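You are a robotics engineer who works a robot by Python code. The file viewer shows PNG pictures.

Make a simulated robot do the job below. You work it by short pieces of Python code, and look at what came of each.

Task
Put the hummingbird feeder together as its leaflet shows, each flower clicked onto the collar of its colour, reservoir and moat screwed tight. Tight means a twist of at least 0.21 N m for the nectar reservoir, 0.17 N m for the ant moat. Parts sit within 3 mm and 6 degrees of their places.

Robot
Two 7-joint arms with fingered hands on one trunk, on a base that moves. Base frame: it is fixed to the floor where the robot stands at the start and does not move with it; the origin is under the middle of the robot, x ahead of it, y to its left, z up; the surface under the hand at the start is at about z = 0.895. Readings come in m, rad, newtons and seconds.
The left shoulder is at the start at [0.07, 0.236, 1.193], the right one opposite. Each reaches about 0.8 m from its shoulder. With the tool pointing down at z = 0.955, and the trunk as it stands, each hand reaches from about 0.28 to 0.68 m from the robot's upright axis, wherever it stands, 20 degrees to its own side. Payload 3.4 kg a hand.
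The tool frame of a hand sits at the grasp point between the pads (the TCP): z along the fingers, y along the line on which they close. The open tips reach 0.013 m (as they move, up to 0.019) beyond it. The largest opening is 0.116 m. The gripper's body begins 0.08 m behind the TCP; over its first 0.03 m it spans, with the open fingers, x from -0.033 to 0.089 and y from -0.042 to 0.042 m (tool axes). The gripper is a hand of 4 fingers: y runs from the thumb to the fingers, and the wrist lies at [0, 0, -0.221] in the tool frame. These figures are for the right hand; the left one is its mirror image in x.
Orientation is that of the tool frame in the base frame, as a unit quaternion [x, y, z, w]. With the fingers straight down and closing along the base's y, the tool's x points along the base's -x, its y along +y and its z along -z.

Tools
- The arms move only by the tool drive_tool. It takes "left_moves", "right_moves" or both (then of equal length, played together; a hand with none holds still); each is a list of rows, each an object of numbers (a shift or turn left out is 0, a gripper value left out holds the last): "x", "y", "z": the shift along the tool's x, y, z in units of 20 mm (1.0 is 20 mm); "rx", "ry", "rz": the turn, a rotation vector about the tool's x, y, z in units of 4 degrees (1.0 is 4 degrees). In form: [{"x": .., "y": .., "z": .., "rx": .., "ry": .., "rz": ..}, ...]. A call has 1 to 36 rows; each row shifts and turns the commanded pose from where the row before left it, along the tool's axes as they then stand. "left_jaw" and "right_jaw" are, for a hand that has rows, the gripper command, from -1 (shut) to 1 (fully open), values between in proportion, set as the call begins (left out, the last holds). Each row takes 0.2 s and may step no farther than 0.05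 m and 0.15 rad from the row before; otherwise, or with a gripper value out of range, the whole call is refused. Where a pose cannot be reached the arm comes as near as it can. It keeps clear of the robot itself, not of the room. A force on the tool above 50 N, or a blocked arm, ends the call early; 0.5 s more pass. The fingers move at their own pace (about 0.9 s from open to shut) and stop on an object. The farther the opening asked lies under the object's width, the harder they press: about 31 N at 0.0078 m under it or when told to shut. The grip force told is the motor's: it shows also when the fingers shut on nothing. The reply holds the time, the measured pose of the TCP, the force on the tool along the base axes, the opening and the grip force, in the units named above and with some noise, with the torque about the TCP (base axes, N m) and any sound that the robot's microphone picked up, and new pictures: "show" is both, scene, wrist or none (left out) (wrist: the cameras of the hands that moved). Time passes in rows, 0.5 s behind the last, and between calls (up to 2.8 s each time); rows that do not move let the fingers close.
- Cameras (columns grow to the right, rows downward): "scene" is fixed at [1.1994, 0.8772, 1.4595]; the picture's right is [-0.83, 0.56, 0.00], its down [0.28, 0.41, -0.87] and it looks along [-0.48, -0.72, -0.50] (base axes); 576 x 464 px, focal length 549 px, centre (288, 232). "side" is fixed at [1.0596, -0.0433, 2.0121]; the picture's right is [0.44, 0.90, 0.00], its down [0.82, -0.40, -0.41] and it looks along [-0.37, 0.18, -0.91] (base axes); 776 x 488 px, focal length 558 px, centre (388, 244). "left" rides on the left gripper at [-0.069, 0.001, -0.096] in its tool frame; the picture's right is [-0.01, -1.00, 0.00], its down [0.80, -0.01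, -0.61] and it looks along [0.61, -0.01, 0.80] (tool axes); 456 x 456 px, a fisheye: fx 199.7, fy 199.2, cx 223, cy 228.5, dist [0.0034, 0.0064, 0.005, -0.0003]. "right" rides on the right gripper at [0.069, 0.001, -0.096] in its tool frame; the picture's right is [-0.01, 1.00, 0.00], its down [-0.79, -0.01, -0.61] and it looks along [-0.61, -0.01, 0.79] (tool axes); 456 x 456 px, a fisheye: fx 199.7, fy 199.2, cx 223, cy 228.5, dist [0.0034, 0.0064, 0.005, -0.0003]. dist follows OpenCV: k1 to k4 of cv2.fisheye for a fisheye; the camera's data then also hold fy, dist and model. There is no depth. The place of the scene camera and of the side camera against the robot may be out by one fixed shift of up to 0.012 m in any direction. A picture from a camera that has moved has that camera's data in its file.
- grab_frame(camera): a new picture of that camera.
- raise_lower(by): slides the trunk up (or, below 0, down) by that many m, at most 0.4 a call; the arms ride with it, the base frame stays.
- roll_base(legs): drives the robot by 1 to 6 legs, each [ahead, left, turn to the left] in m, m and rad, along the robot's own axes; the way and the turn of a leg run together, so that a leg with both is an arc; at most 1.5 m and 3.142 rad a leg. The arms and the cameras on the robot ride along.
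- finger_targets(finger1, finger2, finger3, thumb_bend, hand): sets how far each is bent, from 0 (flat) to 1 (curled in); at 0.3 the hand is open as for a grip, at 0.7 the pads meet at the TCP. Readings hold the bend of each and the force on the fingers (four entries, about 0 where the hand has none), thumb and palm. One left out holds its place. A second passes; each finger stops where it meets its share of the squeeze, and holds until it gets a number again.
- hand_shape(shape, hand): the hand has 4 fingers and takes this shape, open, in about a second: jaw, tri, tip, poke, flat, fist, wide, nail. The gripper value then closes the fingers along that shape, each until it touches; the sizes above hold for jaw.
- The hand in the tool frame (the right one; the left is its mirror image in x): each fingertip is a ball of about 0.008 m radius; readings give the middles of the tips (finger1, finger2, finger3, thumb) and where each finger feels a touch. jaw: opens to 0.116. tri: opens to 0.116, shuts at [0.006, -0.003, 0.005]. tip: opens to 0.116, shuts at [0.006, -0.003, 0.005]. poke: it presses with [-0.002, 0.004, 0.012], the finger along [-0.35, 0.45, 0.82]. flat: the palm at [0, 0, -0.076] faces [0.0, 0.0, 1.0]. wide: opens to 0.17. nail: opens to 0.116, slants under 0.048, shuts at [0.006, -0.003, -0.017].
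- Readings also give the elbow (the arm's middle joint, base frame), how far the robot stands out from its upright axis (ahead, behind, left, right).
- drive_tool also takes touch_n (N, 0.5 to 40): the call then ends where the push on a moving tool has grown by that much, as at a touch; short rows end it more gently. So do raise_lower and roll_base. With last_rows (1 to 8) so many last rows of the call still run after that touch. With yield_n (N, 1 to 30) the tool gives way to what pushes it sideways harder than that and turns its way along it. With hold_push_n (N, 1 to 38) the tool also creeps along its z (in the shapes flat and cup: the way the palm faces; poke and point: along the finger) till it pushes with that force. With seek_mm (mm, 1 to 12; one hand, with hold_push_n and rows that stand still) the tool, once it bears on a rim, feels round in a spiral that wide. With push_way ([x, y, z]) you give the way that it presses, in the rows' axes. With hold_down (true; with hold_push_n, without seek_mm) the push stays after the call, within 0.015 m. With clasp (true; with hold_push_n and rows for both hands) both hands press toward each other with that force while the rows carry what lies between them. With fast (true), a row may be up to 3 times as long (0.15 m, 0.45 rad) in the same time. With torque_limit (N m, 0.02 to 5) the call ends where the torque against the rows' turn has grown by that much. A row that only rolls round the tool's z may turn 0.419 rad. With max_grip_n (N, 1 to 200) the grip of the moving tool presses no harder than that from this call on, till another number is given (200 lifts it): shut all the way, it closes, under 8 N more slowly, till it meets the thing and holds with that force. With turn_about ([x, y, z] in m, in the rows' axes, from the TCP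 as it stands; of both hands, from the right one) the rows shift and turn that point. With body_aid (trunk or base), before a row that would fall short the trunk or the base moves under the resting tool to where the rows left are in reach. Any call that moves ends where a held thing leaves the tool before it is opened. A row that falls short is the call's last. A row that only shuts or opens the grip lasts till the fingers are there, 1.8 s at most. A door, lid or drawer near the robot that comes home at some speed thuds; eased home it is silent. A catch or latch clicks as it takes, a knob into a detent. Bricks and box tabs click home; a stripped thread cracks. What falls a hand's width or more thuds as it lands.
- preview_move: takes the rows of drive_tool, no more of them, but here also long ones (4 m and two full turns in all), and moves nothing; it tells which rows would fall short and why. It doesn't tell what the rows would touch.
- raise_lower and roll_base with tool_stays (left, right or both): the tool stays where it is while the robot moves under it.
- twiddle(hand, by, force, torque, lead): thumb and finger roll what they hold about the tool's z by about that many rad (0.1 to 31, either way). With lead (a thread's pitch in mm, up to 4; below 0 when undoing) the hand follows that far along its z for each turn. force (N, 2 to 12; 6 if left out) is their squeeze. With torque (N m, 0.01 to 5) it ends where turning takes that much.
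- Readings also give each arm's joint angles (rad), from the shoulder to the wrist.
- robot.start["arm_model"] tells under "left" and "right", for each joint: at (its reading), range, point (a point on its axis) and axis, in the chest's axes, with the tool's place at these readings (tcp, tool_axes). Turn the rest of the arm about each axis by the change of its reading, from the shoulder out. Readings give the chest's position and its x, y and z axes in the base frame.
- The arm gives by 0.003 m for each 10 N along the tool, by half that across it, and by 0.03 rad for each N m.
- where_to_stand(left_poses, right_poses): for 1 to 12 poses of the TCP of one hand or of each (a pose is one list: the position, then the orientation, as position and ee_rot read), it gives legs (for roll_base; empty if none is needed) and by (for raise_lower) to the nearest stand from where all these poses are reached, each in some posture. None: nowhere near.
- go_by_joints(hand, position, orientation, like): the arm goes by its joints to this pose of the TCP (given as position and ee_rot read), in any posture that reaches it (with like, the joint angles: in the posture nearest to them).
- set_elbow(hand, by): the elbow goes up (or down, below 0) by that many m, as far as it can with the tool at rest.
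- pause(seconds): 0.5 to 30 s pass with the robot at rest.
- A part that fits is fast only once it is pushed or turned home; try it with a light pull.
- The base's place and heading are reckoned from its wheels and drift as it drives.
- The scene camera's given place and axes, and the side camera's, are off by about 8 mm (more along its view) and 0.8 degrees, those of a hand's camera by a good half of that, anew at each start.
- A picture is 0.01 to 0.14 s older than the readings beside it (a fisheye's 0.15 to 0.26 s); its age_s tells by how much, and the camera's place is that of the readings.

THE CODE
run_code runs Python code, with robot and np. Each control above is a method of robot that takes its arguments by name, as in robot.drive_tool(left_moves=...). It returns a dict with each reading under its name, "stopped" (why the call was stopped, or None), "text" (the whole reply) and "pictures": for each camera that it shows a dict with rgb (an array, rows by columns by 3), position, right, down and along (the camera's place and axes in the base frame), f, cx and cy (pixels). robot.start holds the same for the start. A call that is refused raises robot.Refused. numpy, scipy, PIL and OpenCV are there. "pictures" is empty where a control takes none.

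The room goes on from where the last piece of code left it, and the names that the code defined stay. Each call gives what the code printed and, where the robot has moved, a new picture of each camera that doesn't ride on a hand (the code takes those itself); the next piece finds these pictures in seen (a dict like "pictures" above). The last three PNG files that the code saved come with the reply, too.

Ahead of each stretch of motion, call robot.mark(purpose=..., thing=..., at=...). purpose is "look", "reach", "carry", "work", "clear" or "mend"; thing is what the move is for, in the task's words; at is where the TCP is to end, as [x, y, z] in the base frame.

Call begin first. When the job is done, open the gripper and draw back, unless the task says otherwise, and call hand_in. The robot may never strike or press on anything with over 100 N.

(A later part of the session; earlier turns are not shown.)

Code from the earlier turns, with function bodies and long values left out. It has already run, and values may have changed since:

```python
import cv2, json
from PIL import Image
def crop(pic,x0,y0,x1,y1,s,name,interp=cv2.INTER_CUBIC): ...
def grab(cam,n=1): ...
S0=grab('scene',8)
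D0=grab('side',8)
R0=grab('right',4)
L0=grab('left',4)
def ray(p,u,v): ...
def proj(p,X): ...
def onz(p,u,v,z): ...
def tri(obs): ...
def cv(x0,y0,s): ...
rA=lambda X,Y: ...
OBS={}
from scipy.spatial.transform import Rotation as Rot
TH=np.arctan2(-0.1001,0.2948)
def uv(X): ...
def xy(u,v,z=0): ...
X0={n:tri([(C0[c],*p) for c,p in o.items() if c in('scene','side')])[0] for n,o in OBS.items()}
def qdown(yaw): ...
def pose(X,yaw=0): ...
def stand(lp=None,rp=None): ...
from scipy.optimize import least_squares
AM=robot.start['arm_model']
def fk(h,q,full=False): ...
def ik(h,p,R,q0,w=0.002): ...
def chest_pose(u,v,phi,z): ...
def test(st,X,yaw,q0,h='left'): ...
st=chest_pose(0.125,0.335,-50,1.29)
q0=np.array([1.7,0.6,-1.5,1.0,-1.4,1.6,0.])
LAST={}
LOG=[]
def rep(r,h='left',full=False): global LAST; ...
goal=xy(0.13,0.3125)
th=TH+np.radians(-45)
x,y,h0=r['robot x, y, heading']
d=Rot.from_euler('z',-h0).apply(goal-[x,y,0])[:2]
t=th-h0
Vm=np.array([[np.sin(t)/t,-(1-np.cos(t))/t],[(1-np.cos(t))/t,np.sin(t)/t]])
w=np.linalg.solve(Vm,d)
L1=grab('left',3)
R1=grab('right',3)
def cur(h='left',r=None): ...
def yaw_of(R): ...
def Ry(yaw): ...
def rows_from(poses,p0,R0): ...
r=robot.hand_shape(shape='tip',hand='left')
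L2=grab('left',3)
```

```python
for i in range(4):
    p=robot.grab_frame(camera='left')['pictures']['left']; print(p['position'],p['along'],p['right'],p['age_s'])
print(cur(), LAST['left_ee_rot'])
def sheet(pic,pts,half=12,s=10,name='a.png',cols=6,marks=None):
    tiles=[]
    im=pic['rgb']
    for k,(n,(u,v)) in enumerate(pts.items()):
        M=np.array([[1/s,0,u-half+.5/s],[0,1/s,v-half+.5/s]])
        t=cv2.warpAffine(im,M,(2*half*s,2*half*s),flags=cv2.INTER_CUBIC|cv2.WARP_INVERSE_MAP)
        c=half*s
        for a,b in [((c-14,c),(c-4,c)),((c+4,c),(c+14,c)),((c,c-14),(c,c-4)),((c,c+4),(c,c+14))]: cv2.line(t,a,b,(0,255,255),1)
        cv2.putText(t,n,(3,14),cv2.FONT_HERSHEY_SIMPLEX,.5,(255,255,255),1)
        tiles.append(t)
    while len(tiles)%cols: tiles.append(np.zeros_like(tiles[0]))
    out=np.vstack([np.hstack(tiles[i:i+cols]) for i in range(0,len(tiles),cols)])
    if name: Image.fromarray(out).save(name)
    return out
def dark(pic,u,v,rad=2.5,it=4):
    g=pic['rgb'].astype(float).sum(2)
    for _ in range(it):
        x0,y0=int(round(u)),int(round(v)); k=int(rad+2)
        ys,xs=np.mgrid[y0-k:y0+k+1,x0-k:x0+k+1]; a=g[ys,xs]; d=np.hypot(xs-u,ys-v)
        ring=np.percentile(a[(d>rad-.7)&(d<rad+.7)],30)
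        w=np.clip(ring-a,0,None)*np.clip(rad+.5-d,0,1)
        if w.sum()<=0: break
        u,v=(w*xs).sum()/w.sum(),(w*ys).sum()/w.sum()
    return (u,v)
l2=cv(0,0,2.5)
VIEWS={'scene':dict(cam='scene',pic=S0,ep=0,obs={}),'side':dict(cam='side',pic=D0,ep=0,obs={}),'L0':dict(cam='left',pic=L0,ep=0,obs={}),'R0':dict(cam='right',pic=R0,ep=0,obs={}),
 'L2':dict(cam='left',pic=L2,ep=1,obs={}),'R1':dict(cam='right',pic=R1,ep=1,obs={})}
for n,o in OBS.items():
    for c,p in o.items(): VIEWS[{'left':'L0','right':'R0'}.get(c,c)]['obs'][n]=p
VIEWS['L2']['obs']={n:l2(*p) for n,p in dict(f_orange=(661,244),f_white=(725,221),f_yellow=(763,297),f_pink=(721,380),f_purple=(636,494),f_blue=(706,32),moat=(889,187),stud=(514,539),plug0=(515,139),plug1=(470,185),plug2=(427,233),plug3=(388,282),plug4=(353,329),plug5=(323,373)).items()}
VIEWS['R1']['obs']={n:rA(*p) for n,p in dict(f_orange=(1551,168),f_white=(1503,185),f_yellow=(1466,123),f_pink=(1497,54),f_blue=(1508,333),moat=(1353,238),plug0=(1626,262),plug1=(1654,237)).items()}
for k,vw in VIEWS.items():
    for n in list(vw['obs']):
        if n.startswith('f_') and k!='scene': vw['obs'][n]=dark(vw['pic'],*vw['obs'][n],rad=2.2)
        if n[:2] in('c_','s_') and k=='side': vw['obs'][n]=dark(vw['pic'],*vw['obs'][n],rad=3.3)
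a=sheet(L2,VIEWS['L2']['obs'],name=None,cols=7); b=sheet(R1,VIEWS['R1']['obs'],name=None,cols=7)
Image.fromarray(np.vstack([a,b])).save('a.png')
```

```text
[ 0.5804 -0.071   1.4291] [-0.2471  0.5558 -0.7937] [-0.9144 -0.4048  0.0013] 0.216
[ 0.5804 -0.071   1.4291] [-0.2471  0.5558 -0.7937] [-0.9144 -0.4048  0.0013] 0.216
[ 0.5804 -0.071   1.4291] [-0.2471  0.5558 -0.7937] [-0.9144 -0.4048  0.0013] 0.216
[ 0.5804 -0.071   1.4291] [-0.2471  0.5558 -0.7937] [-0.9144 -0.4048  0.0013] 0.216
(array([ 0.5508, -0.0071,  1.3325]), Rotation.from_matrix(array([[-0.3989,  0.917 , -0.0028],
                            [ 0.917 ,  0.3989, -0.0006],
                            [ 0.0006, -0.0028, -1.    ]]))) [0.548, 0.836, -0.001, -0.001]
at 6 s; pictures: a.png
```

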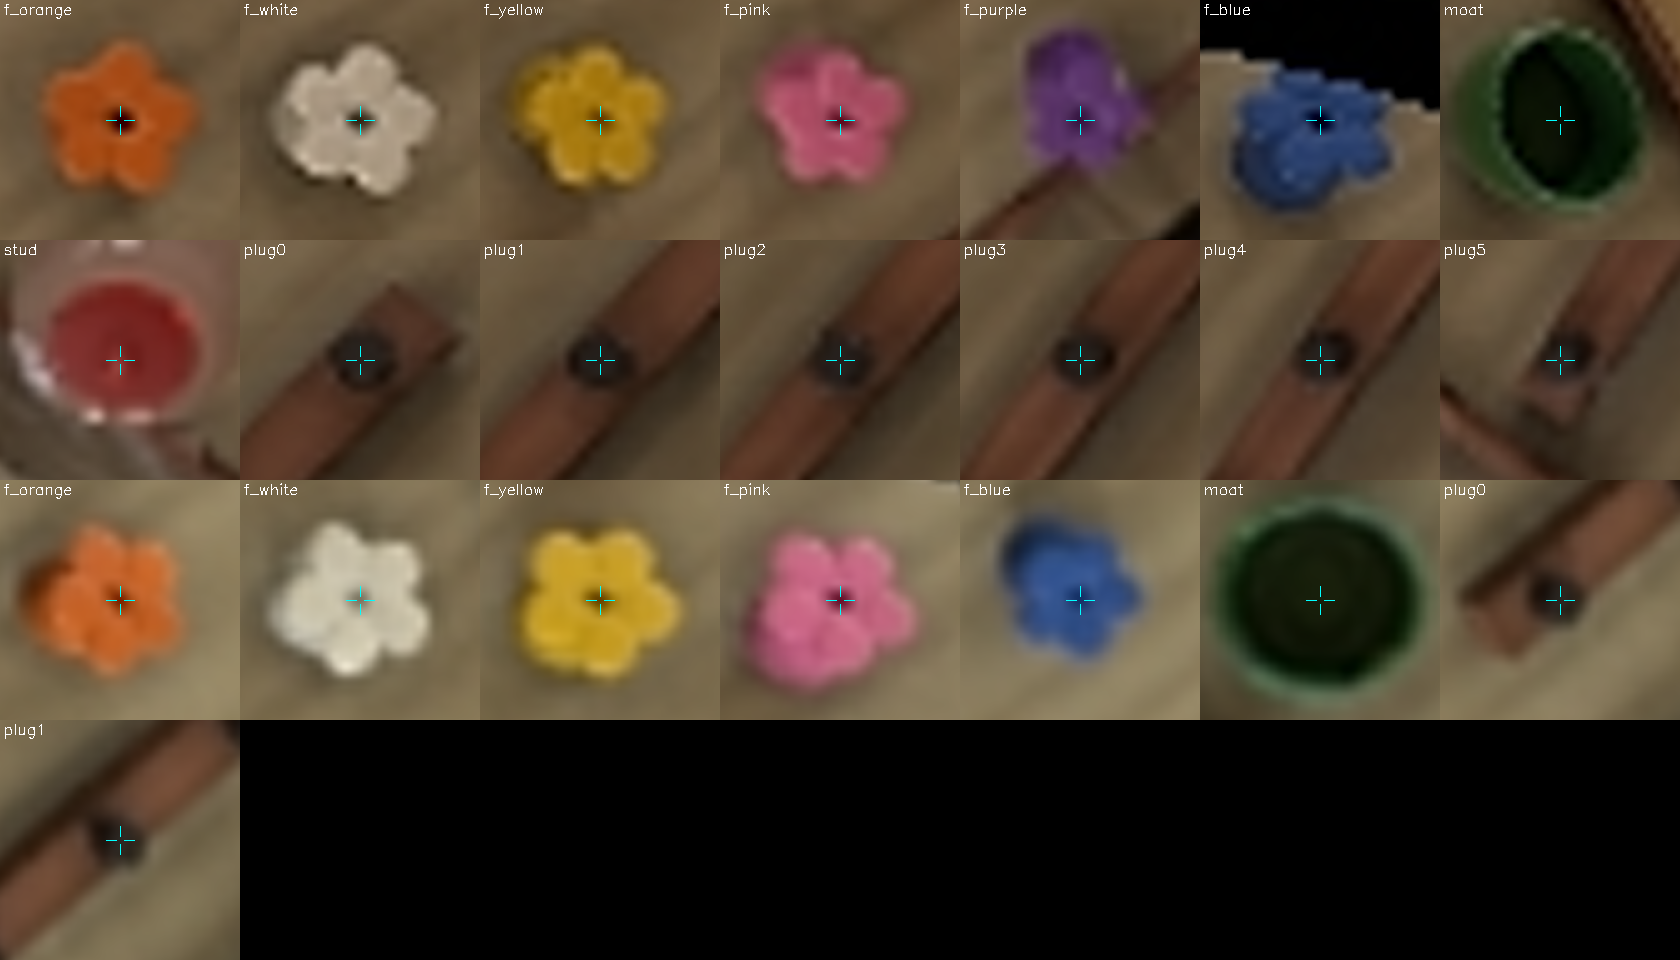

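```python
print(L1['position'],L2['position'],L1['along'],L2['along'])
def Rcam(p): 
    M=np.array([p['right'],p['down'],p['along']]).T
    u_,_,vt=np.linalg.svd(M); return u_@vt
def with_pose(p,pos,M):
    q=dict(p); q['position']=pos; q['right'],q['down'],q['along']=M.T; return q
CAL={c:np.zeros(6) for c in('scene','side','left','right')}
EP={0:np.zeros(3),1:np.array([0,0,0.04])}   # odometry frame -> world: turn about PIV then shift
PIV={0:np.zeros(3),1:np.array([0.2266,0.2414,0])}
EPOCH=1
def o2w(X,ep=None,e=None):
    ep=EPOCH if ep is None else ep; e=EP[ep] if e is None else e
    return Rot.from_euler('z',e[2]).apply(np.asarray(X,float)-PIV[ep])+PIV[ep]+[e[0],e[1],0]
def calib(p,cam,ep=None,c=None,e=None,dv=None):
    ep=EPOCH if ep is None else ep
    c=CAL[cam] if c is None else c
    M=Rcam(p); pos=np.array(p['position'],float)
    if dv is not None: pos=pos+dv[:3]; M=Rot.from_rotvec(dv[3:]).as_matrix()@M
    pos=pos+M@c[:3]; M=M@Rot.from_rotvec(c[3:]).as_matrix()
    if cam in('left','right'):
        e=EP[ep] if e is None else e
        pos=o2w(pos,ep,e); M=Rot.from_euler('z',e[2]).as_matrix()@M
    return with_pose(p,pos,M)
LM={n:X.copy() for n,X in X0.items()}
COL=['purple','yellow','pink','white','orange','blue']
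EXTRA=[]
def BA(verbose=True):
    names=[n for n in LM if sum(n in v['obs'] for v in VIEWS.values())>=2]
    eps=[k for k in EP if k>0]; cams=list(CAL); hv=[k for k,v in VIEWS.items() if v['cam'] in('left','right')]
    x0=np.concatenate([CAL[c] for c in cams]+[EP[k] for k in eps]+[np.zeros(6*len(hv))]+[LM[n] for n in names])
    def un(x):
        i=0;C={};E={0:np.zeros(3)};L={};D={}
        for c in cams: C[c]=x[i:i+6];i+=6
        for k in eps: E[k]=x[i:i+3];i+=3
        for k in hv: D[k]=x[i:i+6];i+=6
        for n in names: L[n]=x[i:i+3];i+=3
        return C,E,D,L
    def res(x,det=False):
        C,E,D,L=un(x); out=[];dd={}
        for k,v in VIEWS.items():
            p=calib(v['pic'],v['cam'],v['ep'],C[v['cam']],E[v['ep']],D.get(k))
            ns=[n for n in v['obs'] if n in L]
            if not ns: continue
            e=proj(p,np.array([L[n] for n in ns]))-np.array([v['obs'][n] for n in ns])
            sg=np.array([0.25 if n[:2] in('c_','s_','f_') else 0.6 for n in ns])*v.get('sg',1)
            out.append((e/sg[:,None]).ravel()); dd[k]=dict(zip(ns,e))
        for c in cams: out.append(C[c]/(np.r_[[.01]*3,[.012]*3] if c in('scene','side') else np.r_[[.003]*3,[.006]*3]))
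        for k in hv: out.append(D[k]/np.r_[[.0004]*3,[.001]*3])
        for grp in (['c_'+c for c in COL],['s_'+c for c in COL],['perch%d'%i for i in range(6)],['plug%d'%i for i in range(6)],['f_'+c for c in COL]):
            z=np.array([L[n][2] for n in grp if n in L]); out.append((z-z.mean())/0.0002)
        for f in EXTRA: out.append(np.ravel(f(C,E,D,L)))
        return dd if det else np.concatenate(out)
    s=least_squares(res,x0,loss='soft_l1',x_scale=1e-3)
    C,E,D,L=un(s.x); CAL.update(C); EP.update(E); LM.update(L)
    for k in hv: VIEWS[k]['dv']=D[k]
    if verbose:
        for k,d in res(s.x,True).items():
            e=np.array(list(d.values())); w=np.argmax(np.hypot(*e.T)); print(k,len(e),'rms',np.sqrt((e**2).mean()).round(2),'worst',list(d)[w],e[w].round(2),D.get(k,''))
        print(CAL,EP)
BA()
for n in LM: print(n,uv(LM[n]))
```

```text
[ 0.581  -0.071   1.4287] [ 0.5804 -0.071   1.4291] [-0.248   0.5564 -0.793 ] [-0.2471  0.5558 -0.7937]
scene 33 rms 0.17 worst moat [0.31 0.84] 
side 33 rms 0.16 worst stud [-1.04  0.13] 
L0 7 rms 0.28 worst moat [0.69 0.61] [-0.0002  0.0002 -0.      0.0005  0.0007  0.0002]
R0 6 rms 0.07 worst f_purple [0.01 0.18] [ 0.0002 -0.0002 -0.     -0.0004 -0.0004 -0.0004]
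L2 14 rms 0.21 worst stud [-0.17  0.89] [-0.0001 -0.0002  0.     -0.0008  0.0001 -0.0001]
R1 8 rms 0.2 worst plug1 [0.45 0.1 ] [ 0.0001  0.0002  0.      0.0006 -0.0003  0.0004]
{'scene': array([ 0.001 , -0.0052,  0.0055,  0.0009, -0.0012,  0.0113]), 'side': array([-0.0007,  0.0006,  0.007 , -0.0061, -0.0058,  0.0031]), 'left': array([-0.003 ,  0.0011, -0.0001, -0.0012, -0.0017, -0.0023]), 'right': array([-0.0021,  0.0009,  0.0012, -0.    ,  0.0031,  0.0035])} {0: array([0., 0., 0.]), 1: array([-0.0021,  0.0028,  0.0225])}
c_orange [0.669  0.6595 0.9596]
c_white [0.6387 0.7063 0.9596]
c_pink [0.6644 0.7557 0.9596]
c_yellow [0.7197 0.7583 0.9597]
c_purple [0.7498 0.7114 0.9596]
c_blue [0.7242 0.6622 0.9596]
s_orange [0.6525 0.6278 0.9433]
s_white [0.6029 0.7047 0.9433]
s_pink [0.6448 0.7859 0.9433]
s_yellow [0.736  0.7903 0.9433]
s_purple [0.7855 0.7134 0.9433]
s_blue [0.7433 0.6321 0.9433]
neck [0.694  0.709  0.9561]
perch0 [0.7674 0.0835 0.9358]
perch1 [0.7677 0.1452 0.9358]
perch2 [0.7678 0.2067 0.9358]
perch3 [0.7677 0.2681 0.9358]
perch4 [0.7678 0.3299 0.9358]
perch5 [0.768  0.3917 0.9358]
plug0 [0.6776 0.0833 0.9293]
plug1 [0.6775 0.1444 0.9293]
plug2 [0.6774 0.2063 0.9293]
plug3 [0.6774 0.268  0.9293]
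plug4 [0.6774 0.3298 0.9293]
plug5 [0.6776 0.391  0.9293]
f_blue [ 0.6387 -0.121   0.9361]
f_white [0.4876 0.0002 0.9361]
f_orange [0.5105 0.0642 0.936 ]
f_yellow [0.4046 0.0186 0.9361]
f_pink [0.3648 0.1101 0.9361]
f_purple [0.3248 0.2672 0.9361]
moat [ 0.4126 -0.174   0.9374]
stud [0.4247 0.3503 1.0431]
at 6 s; pictures: none, as the robot has not moved
```

```python
from scipy.interpolate import PchipInterpolator
def cur(h='left',r=None):
    r=r or LAST
    return o2w(r[h+'_position']),Rot.from_euler('z',EP[EPOCH][2])*Rot.from_quat(r[h+'_ee_rot'])
def rep(r,h='left',full=False):
    global LAST
    if 'left_position' in r: LAST=r; LOG.append({k:v for k,v in r.items() if k!='pictures'})
    p,R=cur(h,r); M=R.as_matrix(); tilt=np.degrees(np.arccos(min(1,-M[2,2])))
    print(f"t={r['time']} stop={r['stopped']} uv={uv(p)} yaw={yaw_of(R):.1f} tilt={tilt:.1f} F={r[h+'_contact_force']} T={r[h+'_wrist_torque']} w={r[h+'_grip_width']} gf={r[h+'_gripper_force']} ff={r[h+'_finger forces']}")
    print('   q',r[h+'_joint angles'],'elbow',uv(o2w(r[h+'_elbow'])).round(3),'chest z',r['chest position'][2])
    known=set(robot.start.keys())
    ex={k:v for k,v in r.items() if k not in known}
    if ex: print('   ',ex)
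    if full: print(r['text'])
def plan(wps,dyaw=0.,h='left',step=0.04,astep=0.14,yaw_win=(0,1),start=None,nmin=2,tilt_end=None):
    """smooth path through waypoints (world), yaw changed by dyaw degrees; tool ends upright"""
    p0,R0=start or cur(h); y0=yaw_of(R0)
    Pn=np.array([p0]+[np.asarray(w,float) for w in wps])
    s=np.r_[0,np.cumsum(np.maximum(np.linalg.norm(np.diff(Pn,axis=0),axis=1),1e-5))]; s/=s[-1]
    f=PchipInterpolator(s,Pn) if len(wps)>1 else (lambda t:Pn[0]+np.outer(t,Pn[1]-Pn[0]))
    t=np.linspace(0,1,801); Q=f(t); g=np.clip((t-yaw_win[0])/(yaw_win[1]-yaw_win[0]),0,1); Y=y0+dyaw*g
    cost=np.maximum(np.linalg.norm(np.diff(Q,axis=0),axis=1)/step,np.abs(np.radians(np.diff(Y)))/astep)+1e-9
    c=np.r_[0,np.cumsum(cost)]; tot=c[-1]
    n=max(nmin,int(np.ceil(tot)))
    while True:
        w=np.minimum(1,np.minimum((np.arange(n)+1)/2.2,(n-np.arange(n))/2.6))
        if tot*w.max()/w.sum()<=1.0: break
        n+=1
    tt=np.interp(np.cumsum(w)/w.sum()*tot,c,t)
    dR=(R0*Ry(y0).inv()).as_rotvec(); te=np.zeros(3) if tilt_end is None else np.asarray(tilt_end)
    poses=[(f(np.array([x]))[0],Rot.from_rotvec(dR*(1-x)+te*x)*Ry(np.interp(x,t,Y))) for x in tt]
    return rows_from(poses,p0,R0)
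def jaw(w): return float(np.clip(2*w/0.116-1,-1,1))
def drive(rows,h='left',w=None,quiet=False,full=False,**kw):
    a={h+'_moves':rows}
    if w is not None: a[h+'_jaw']=jaw(w)
    r=robot.drive_tool(**a,**kw); rep(r,h,full); return r
def preview(rows,h='left'):
    r=robot.preview_move(**{h+'_moves':rows}); print(len(rows),'rows:',r['text']); return r
def mark(purpose,thing,at): robot.mark(purpose=purpose,thing=thing,at=[float(round(a,4)) for a in at])
tgt=LM['perch5']+[0,0,0.075]
rows=plan([tgt],180-yaw_of(cur()[1]))
r=preview(rows); print(r.keys())
```

```text
30 rows: every row is in reach
left fingertips at the last pose, as now bent (base frame): [[0.812, 0.052, 1.007], [0.847, 0.039, 1.007], [0.893, 0.162, 1.007], [0.857, 0.176, 1.007]]
dict_keys(['stopped', 'text', 'every row is in reach', 'left fingertips at the last pose, as now bent (base frame)', 'pictures'])
at 6 s; pictures: scene, side
```

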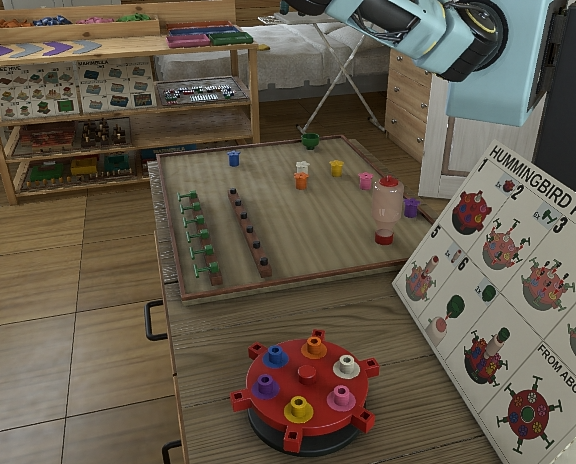

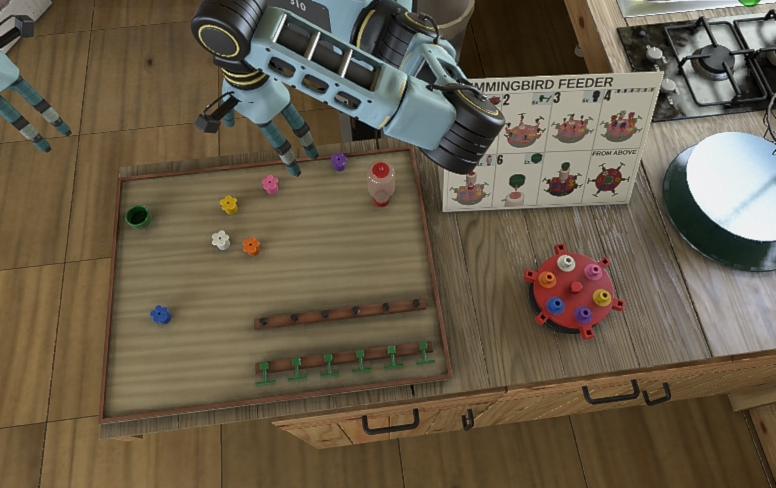

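```python
mark('reach','perch',tgt)
r=drive(rows,w=0.036); print(r['left_fingertips'],r['left_bend'])
L3=grab('left',3)
crop(L3,0,0,456,456,3,'c.png')
```

```text
t=13.2 stop=None uv=[0.7691 0.3925 1.0116] yaw=179.9 tilt=0.2 F=[0.5, 0.0, 0.6] T=[-0.01, 0.0, 0.02] w=0.0361 gf=0.0 ff=[0.0, 0.1, 0.0, 0.0, 0.0, 0.1]
   q [1.733, 1.677, -1.89, 1.73, -1.616, 1.417, 2.443] elbow [0.55  0.606 1.28 ] chest z 1.2913
    {"left joints allow a turn about the tool's z of": [5.411, -0.524]}
[[-0.0187, 0.0254, 0.0042], [0.0193, 0.026, 0.0043], [0.0189, -0.0262, 0.0052], [-0.019, -0.0265, 0.0051]] [0.58, 0.58, 0.58, 0.58]
at 13 s; pictures: scene, side, c.png
```

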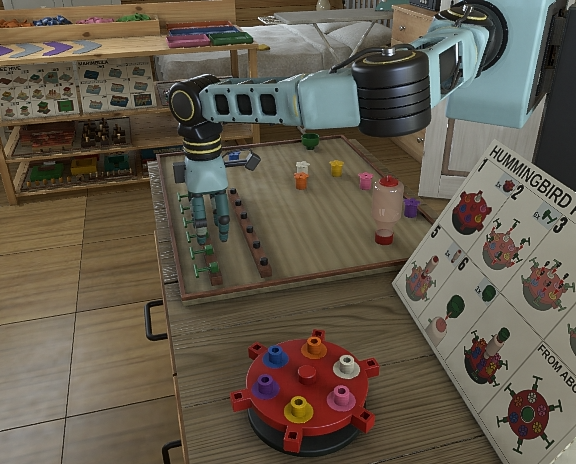

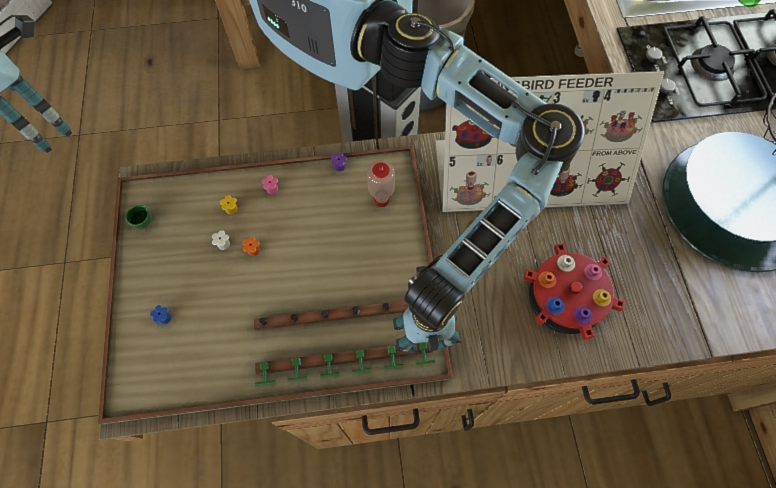

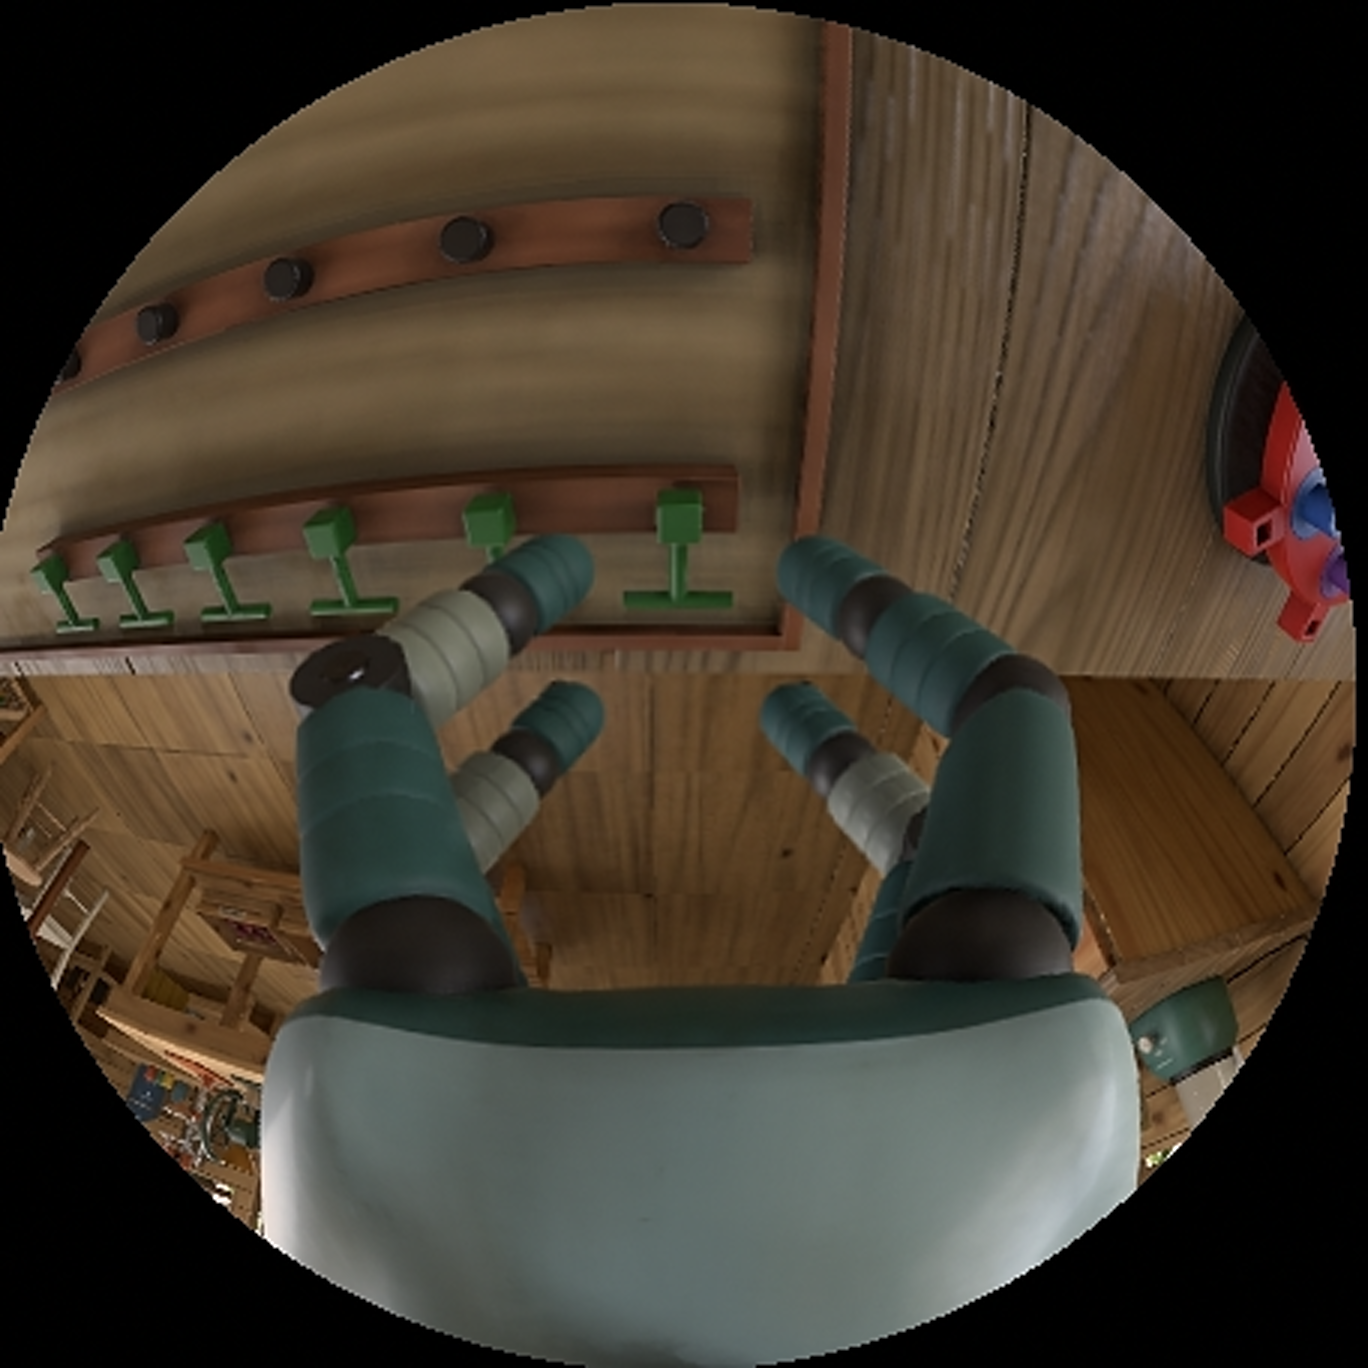

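```python
print(LAST['left_shape'])
def view(pic,x0,y0,x1,y1,s,name,pts=(),lines=(),gain=1.0):
    M=np.array([[1/s,0,x0+.5/s-.5],[0,1/s,y0+.5/s-.5]])
    t=cv2.warpAffine(pic['rgb'],M,(int((x1-x0)*s),int((y1-y0)*s)),flags=cv2.INTER_CUBIC|cv2.WARP_INVERSE_MAP)
    if gain!=1: t=np.clip(255*(t/255.)**(1/gain),0,255).astype(np.uint8)
    f=lambda q:((np.asarray(q)-[x0,y0]+.5)*s-.5)
    for P_ in pts:
        q=f(proj(pic,P_)); cv2.circle(t,tuple(int(round(a*16)) for a in q),32,(0,255,255),-1,cv2.LINE_AA,4)
    for ln in lines:
        q=f(proj(pic,np.array(ln))); cv2.polylines(t,[np.round(q*16).astype(np.int32)],False,(255,255,0),1,cv2.LINE_AA,4)
    if name: Image.fromarray(t).save(name)
    return t
def sph(pic,c,r):
    d=c-pic['position']; d/=np.linalg.norm(d); a=np.cross(d,[0.3,0.1,1]); a/=np.linalg.norm(a); b=np.cross(d,a)
    t=np.linspace(0,2*np.pi,40)[:,None]; return c+r*(a*np.cos(t)+b*np.sin(t))
def circ(c,r):
    t=np.linspace(0,2*np.pi,40); return np.asarray(c)+r*np.stack([np.cos(t),np.sin(t),0*t],1)
def box(c,hx,hy,z0,z1,yaw=0):
    R=Rot.from_euler('z',TH+np.radians(yaw)); s=np.array([[-1,-1],[1,-1],[1,1],[-1,1],[-1,-1]])*[hx,hy]
    A=[np.array(c)+R.apply(np.c_[s,np.full(5,z)]) for z in(z0,z1)]
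    return A+[np.array([A[0][i],A[1][i]]) for i in range(4)]
def tips(h='left',r=None):
    r=r or LAST; p,R=cur(h,r); return p+R.apply(np.array(r[h+'_fingertips']))
c3=calib(L3,'left')
view(c3,150,150,300,260,10,'a.png',pts=[LM['perch5'],LM['perch4']],lines=[sph(c3,t,0.008) for t in tips()],gain=1.4)
view(c3,0,55,260,220,6,'b.png',pts=[LM[n] for n in LM if n[:2] in('pe','pl')],gain=1.4)
S3=grab('scene',6); view(calib(S3,'scene'),165,140,275,300,8,'c.png',pts=list(tips()),gain=1.2)
```

```text
tip
at 13 s; pictures: a.png, b.png, c.png
```

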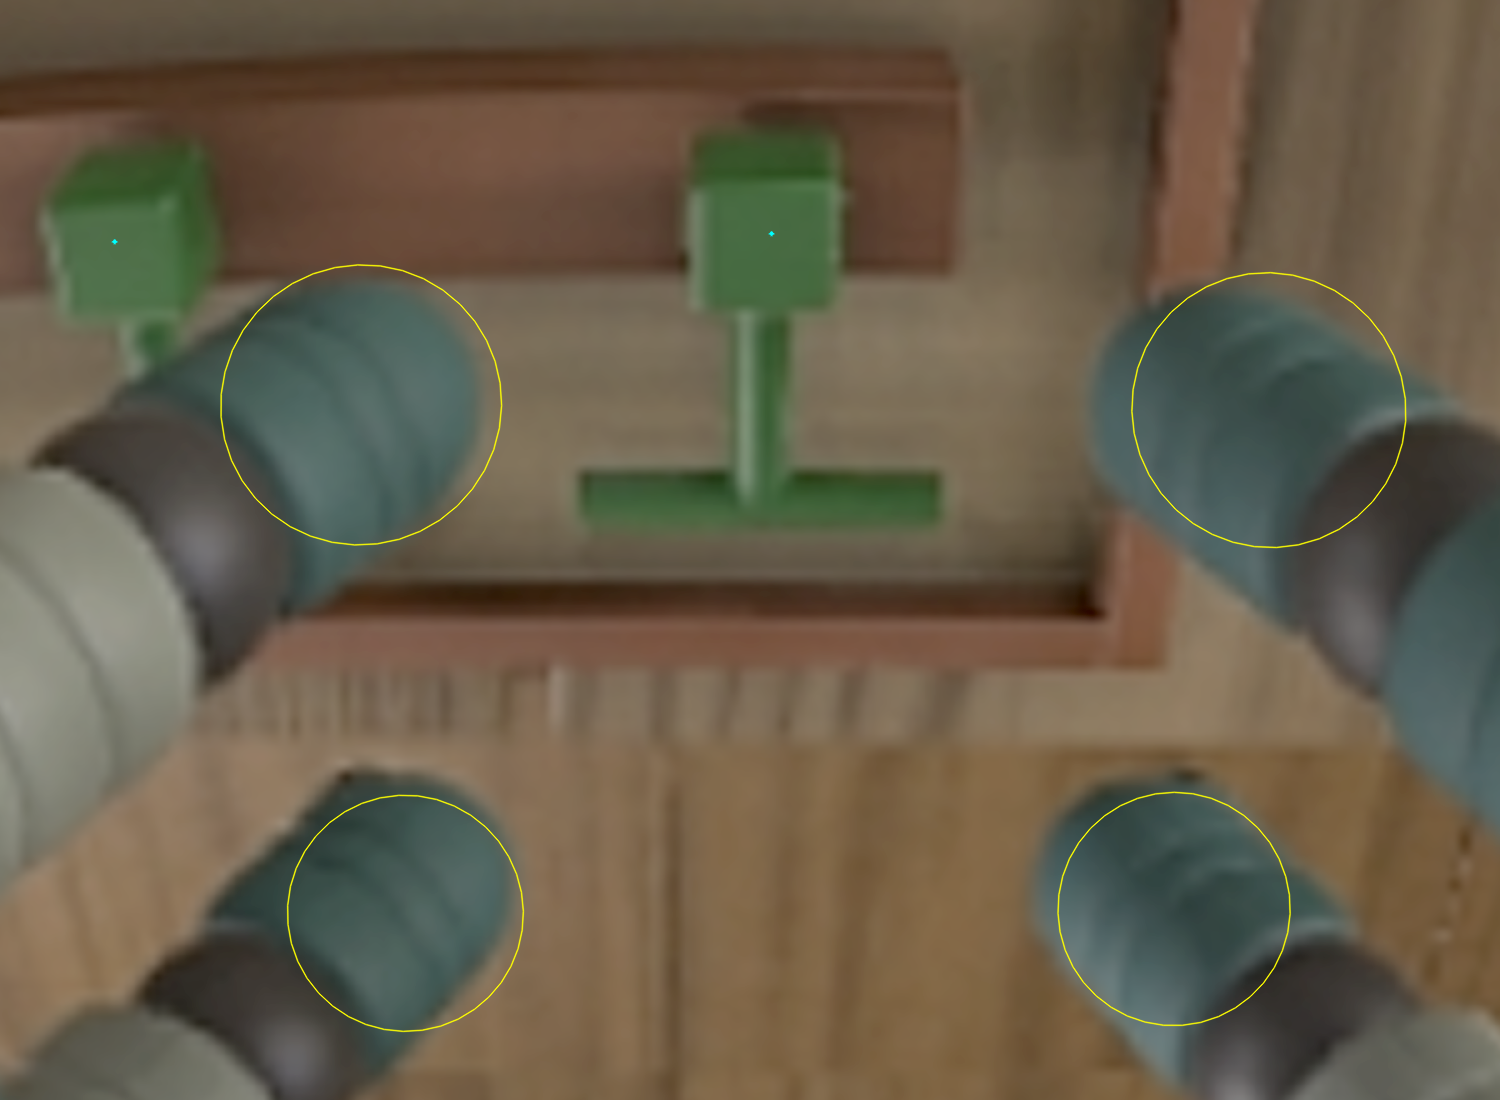

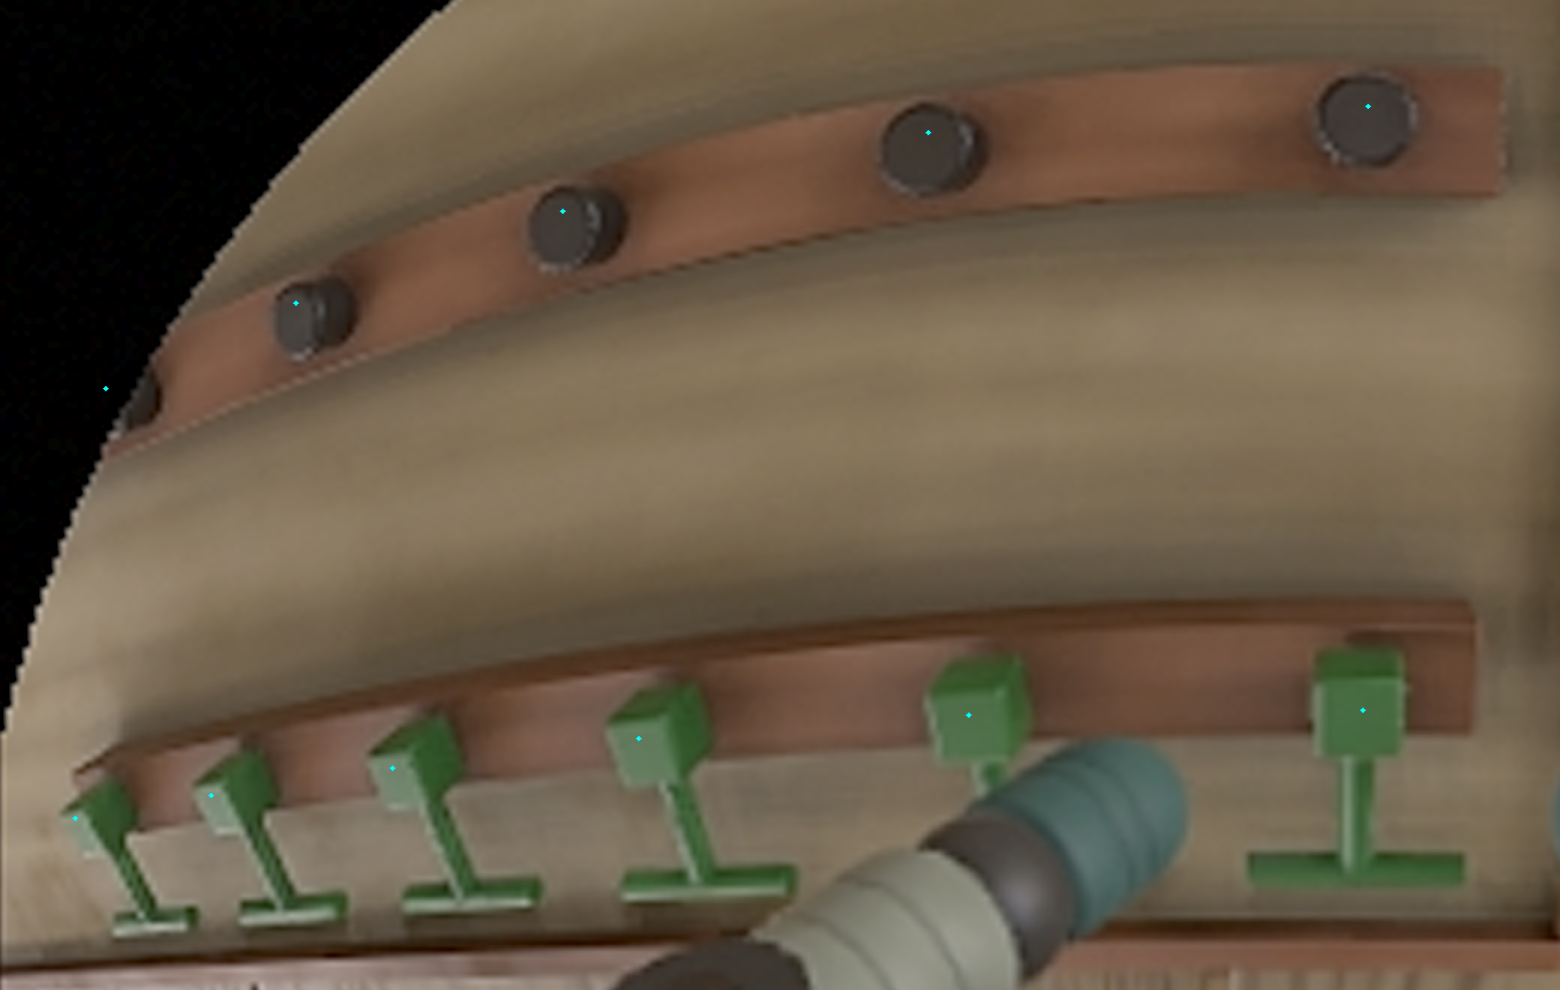

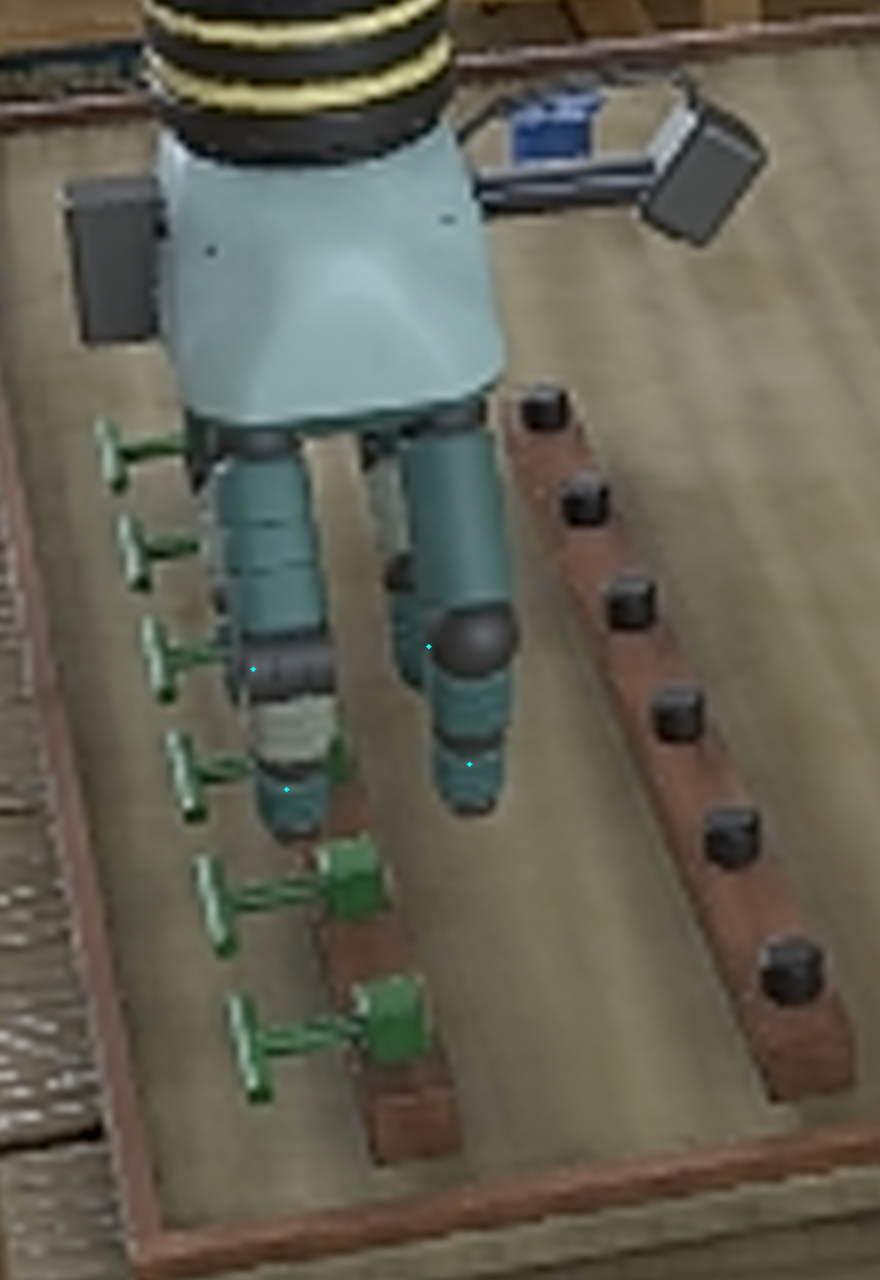

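```python
f=cv(0,55,6)
ob={'plug5':f(1367,120),'plug4':f(926,150),'plug3':f(561,229),'plug2':f(296,320),'perch5':f(1359,717),'perch4':f(967,724),'perch3':f(641,748),'perch2':f(396,779),'perch1':f(215,806),'perch0':f(80,829)}
ob['s_blue']=dark(L3,*cv(0,0,3)(1265,529),rad=3.5); ob['s_purple']=cv(0,0,3)(1311,627)
VIEWS['L3']=dict(cam='left',pic=L3,ep=1,obs=ob)
# nominal mount, from readings
def mount(pic,r,h='left'):
    p=np.array(r[h+'_position']);R=Rot.from_quat(r[h+'_ee_rot'])
    return R.inv().apply(pic['position']-p),R.inv().as_matrix()@Rcam(pic)
ms=[mount(L0,robot.start),mount(L1,LOG[1]),mount(L2,LOG[2]),mount(L3,LOG[3])]
for m in ms: print(m[0],m[1][:,0],m[1][:,2])
MP=np.mean([m[0] for m in ms],0); MR=Rot.from_matrix([m[1] for m in ms]).mean().as_matrix()
TOOLPIC=with_pose(L3,MP,MR)
def toolcam(pic=None,c=None):
    q=calib(TOOLPIC,'left',0,c,np.zeros(3))
    if pic is not None: q['rgb']=pic['rgb']
    return q
def midline(C,E,D,L):
    q=toolcam(c=C['left']); return (proj(q,np.array([[-0.019,0,0.005],[0.019,0,0.005]]))[:,0]-[228.1,226.75])/0.3
EXTRA=[midline]
BA()
for n in LM: print(n,uv(LM[n]))
c3=calib(L3,'left',dv=VIEWS['L3']['dv'])
g=cv(150,150,10)
zt=LM['perch5'][2]
print([uv(onz(c3,*g(*p),zt)-LM['perch5']) for p in [(688,178),(843,178),(690,312),(838,312)]])
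cs=calib(S3,'scene'); k=cv(165,140,8)
print(uv(tri([(c3,*g(942,498)),(cs,*k(259,1090))])[0]-LM['perch5']),uv(tri([(c3,*g(580,498)),(cs,*k(238,1003))])[0]-LM['perch5']))
print('rack top',tri([(c3,*g(955,271)),(cs,*k(370,1100))]),tri([(c3,*g(960,97)),(cs,*k(452,1092))]))
print('cube bottom',tri([(c3,*g(838,132)),(cs,*k(430,1055))]))
```

```text
[-0.0696 -0.0006 -0.0944] [-0.006  -1.      0.0023] [ 0.606  -0.0018  0.7955]
[-0.069   0.0015 -0.0964] [-0.0067 -1.      0.0005] [ 0.6065 -0.0037  0.7951]
[-0.0703  0.0014 -0.0966] [-0.0064 -1.      0.0015] [ 0.6078 -0.0027  0.7941]
[-0.0692  0.0015 -0.0959] [-0.0121 -0.9999  0.0015] [ 0.6047 -0.0062  0.7964]
scene 33 rms 0.19 worst moat [0.44 0.97] 
side 33 rms 0.18 worst stud [-1.01  0.26] 
L0 7 rms 0.26 worst moat [0.66 0.59] [-0.0002  0.0002 -0.      0.0006  0.0007  0.0002]
R0 6 rms 0.08 worst f_purple [0.01 0.21] [ 0.0002 -0.0002 -0.0001 -0.0005 -0.0005 -0.0005]
L2 14 rms 0.22 worst stud [-0.1   1.02] [ 0.     -0.0001  0.0001 -0.0005 -0.0001  0.0005]
R1 8 rms 0.21 worst plug0 [ 0.44 -0.19] [ 0.0001  0.0002  0.      0.0007 -0.0004  0.0005]
L3 12 rms 0.13 worst s_purple [-0.02  0.36] [-0.0001 -0.0001 -0.0001  0.0002  0.     -0.0011]
{'scene': array([ 0.001 , -0.0034,  0.0029,  0.0014, -0.003 ,  0.0108]), 'side': array([ 0.0005,  0.0002,  0.0039, -0.0082, -0.0065,  0.0017]), 'left': array([-0.0019, -0.0005, -0.0013, -0.0023, -0.0021, -0.0027]), 'right': array([-0.0036,  0.0017,  0.0018, -0.0015,  0.0039,  0.0032])} {0: array([0., 0., 0.]), 1: array([0.0002, 0.0032, 0.0209])}
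c_orange [0.6705 0.6608 0.9585]
c_white [0.6402 0.7076 0.9585]
c_pink [0.6658 0.7572 0.9585]
c_yellow [0.7212 0.7599 0.9586]
c_purple [0.7515 0.713  0.9585]
c_blue [0.7259 0.6636 0.9585]
s_orange [0.6541 0.6289 0.9422]
s_white [0.6043 0.706  0.9422]
s_pink [0.6462 0.7875 0.9422]
s_yellow [0.7376 0.792  0.9422]
s_purple [0.7871 0.715  0.9421]
s_blue [0.7452 0.6335 0.9422]
neck [0.6956 0.7104 0.955 ]
perch0 [0.7703 0.083  0.9348]
perch1 [0.7705 0.1448 0.9348]
perch2 [0.7705 0.2066 0.9348]
perch3 [0.7701 0.2683 0.9348]
perch4 [0.7701 0.3301 0.9348]
perch5 [0.7701 0.3922 0.9348]
plug0 [0.6801 0.0825 0.9282]
plug1 [0.68   0.1438 0.9282]
plug2 [0.6801 0.2058 0.9282]
plug3 [0.6801 0.2678 0.9282]
plug4 [0.68   0.3301 0.9282]
plug5 [0.6799 0.392  0.9282]
f_blue [ 0.6412 -0.1224  0.9349]
f_white [ 0.4897 -0.0008  0.9349]
f_orange [0.5126 0.0633 0.9349]
f_yellow [0.4065 0.0175 0.9349]
f_pink [0.3665 0.1093 0.9349]
f_purple [0.3263 0.2668 0.9349]
moat [ 0.4145 -0.1757  0.936 ]
stud [0.4265 0.3502 1.0424]
[array([-0.0067, -0.0072,  0.    ]), array([-0.0069,  0.0069,  0.    ]), array([ 0.0068, -0.007 ,  0.    ]), array([0.0066, 0.0069, 0.    ])]
[ 0.0315  0.0187 -0.0077] [ 0.032  -0.0188 -0.0086]
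rack top (array([0.8694, 0.1394, 0.9205]), [0.00028888014795189757, 0.0002888801479518471]) (array([0.8522, 0.1448, 0.919 ]), [0.000365938696199821, 0.0003659386961998795])
cube bottom (array([0.8512, 0.1326, 0.9216]), [0.00019134565309989122, 0.00019134565310001346])
at 13 s; pictures: none, as the robot has not moved
```

```python
PINCH=np.array([-0.019,0,0.005])
def tcp_for(pt,yaw,off=PINCH): return np.asarray(pt)-Ry(yaw).apply(off)
def wrap(a): return (a+180)%360-180
g5=tcp_for(LM['perch5']+[0,0,-0.0043],180)
mark('reach','perch',g5)
rows=plan([g5+[0,0,0.03],g5],wrap(180-yaw_of(cur()[1])),step=0.02)
print(len(rows),uv(g5))
r=drive(rows,w=0.046); print(r['left_fingertips'],r['left_bend'])
L4=grab('left',3); c4=calib(L4,'left')
view(c4,140,120,310,270,8,'a.png',pts=[LM['perch5'],LM['perch4']],lines=[sph(c4,t,0.008) for t in tips()]+box(LM['perch5'],.007,.007,-.014,0),gain=1.4)
S4=grab('scene',4); view(calib(S4,'scene'),165,200,275,300,10,'b.png',pts=list(tips()),gain=1.2)
```

```text
6 [0.7891 0.3922 0.9355]
t=15.0 stop=None uv=[0.788  0.3886 0.9377] yaw=179.9 tilt=0.2 F=[0.2, 0.7, 4.7] T=[-0.12, 0.11, 0.02] w=0.0467 gf=0.1 ff=[5.2, 0.0, 0.0, 0.0, 0.1, 0.0]
   q [1.581, 1.538, -1.988, 1.55, -1.56, 1.159, 2.395] elbow [0.576 0.579 1.281] chest z 1.2912
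    {'left_touch': [[-0.0193, 0.0324, 0.0134], None, None, None], "left joints allow a turn about the tool's z of": [5.411, -0.524]}
[[-0.0188, 0.0297, 0.004], [0.0187, 0.031, 0.0049], [0.0189, -0.0303, 0.005], [-0.0192, -0.031, 0.0053]] [0.55, 0.54, 0.55, 0.54]
at 15 s; pictures: scene, side, a.png, b.png
```

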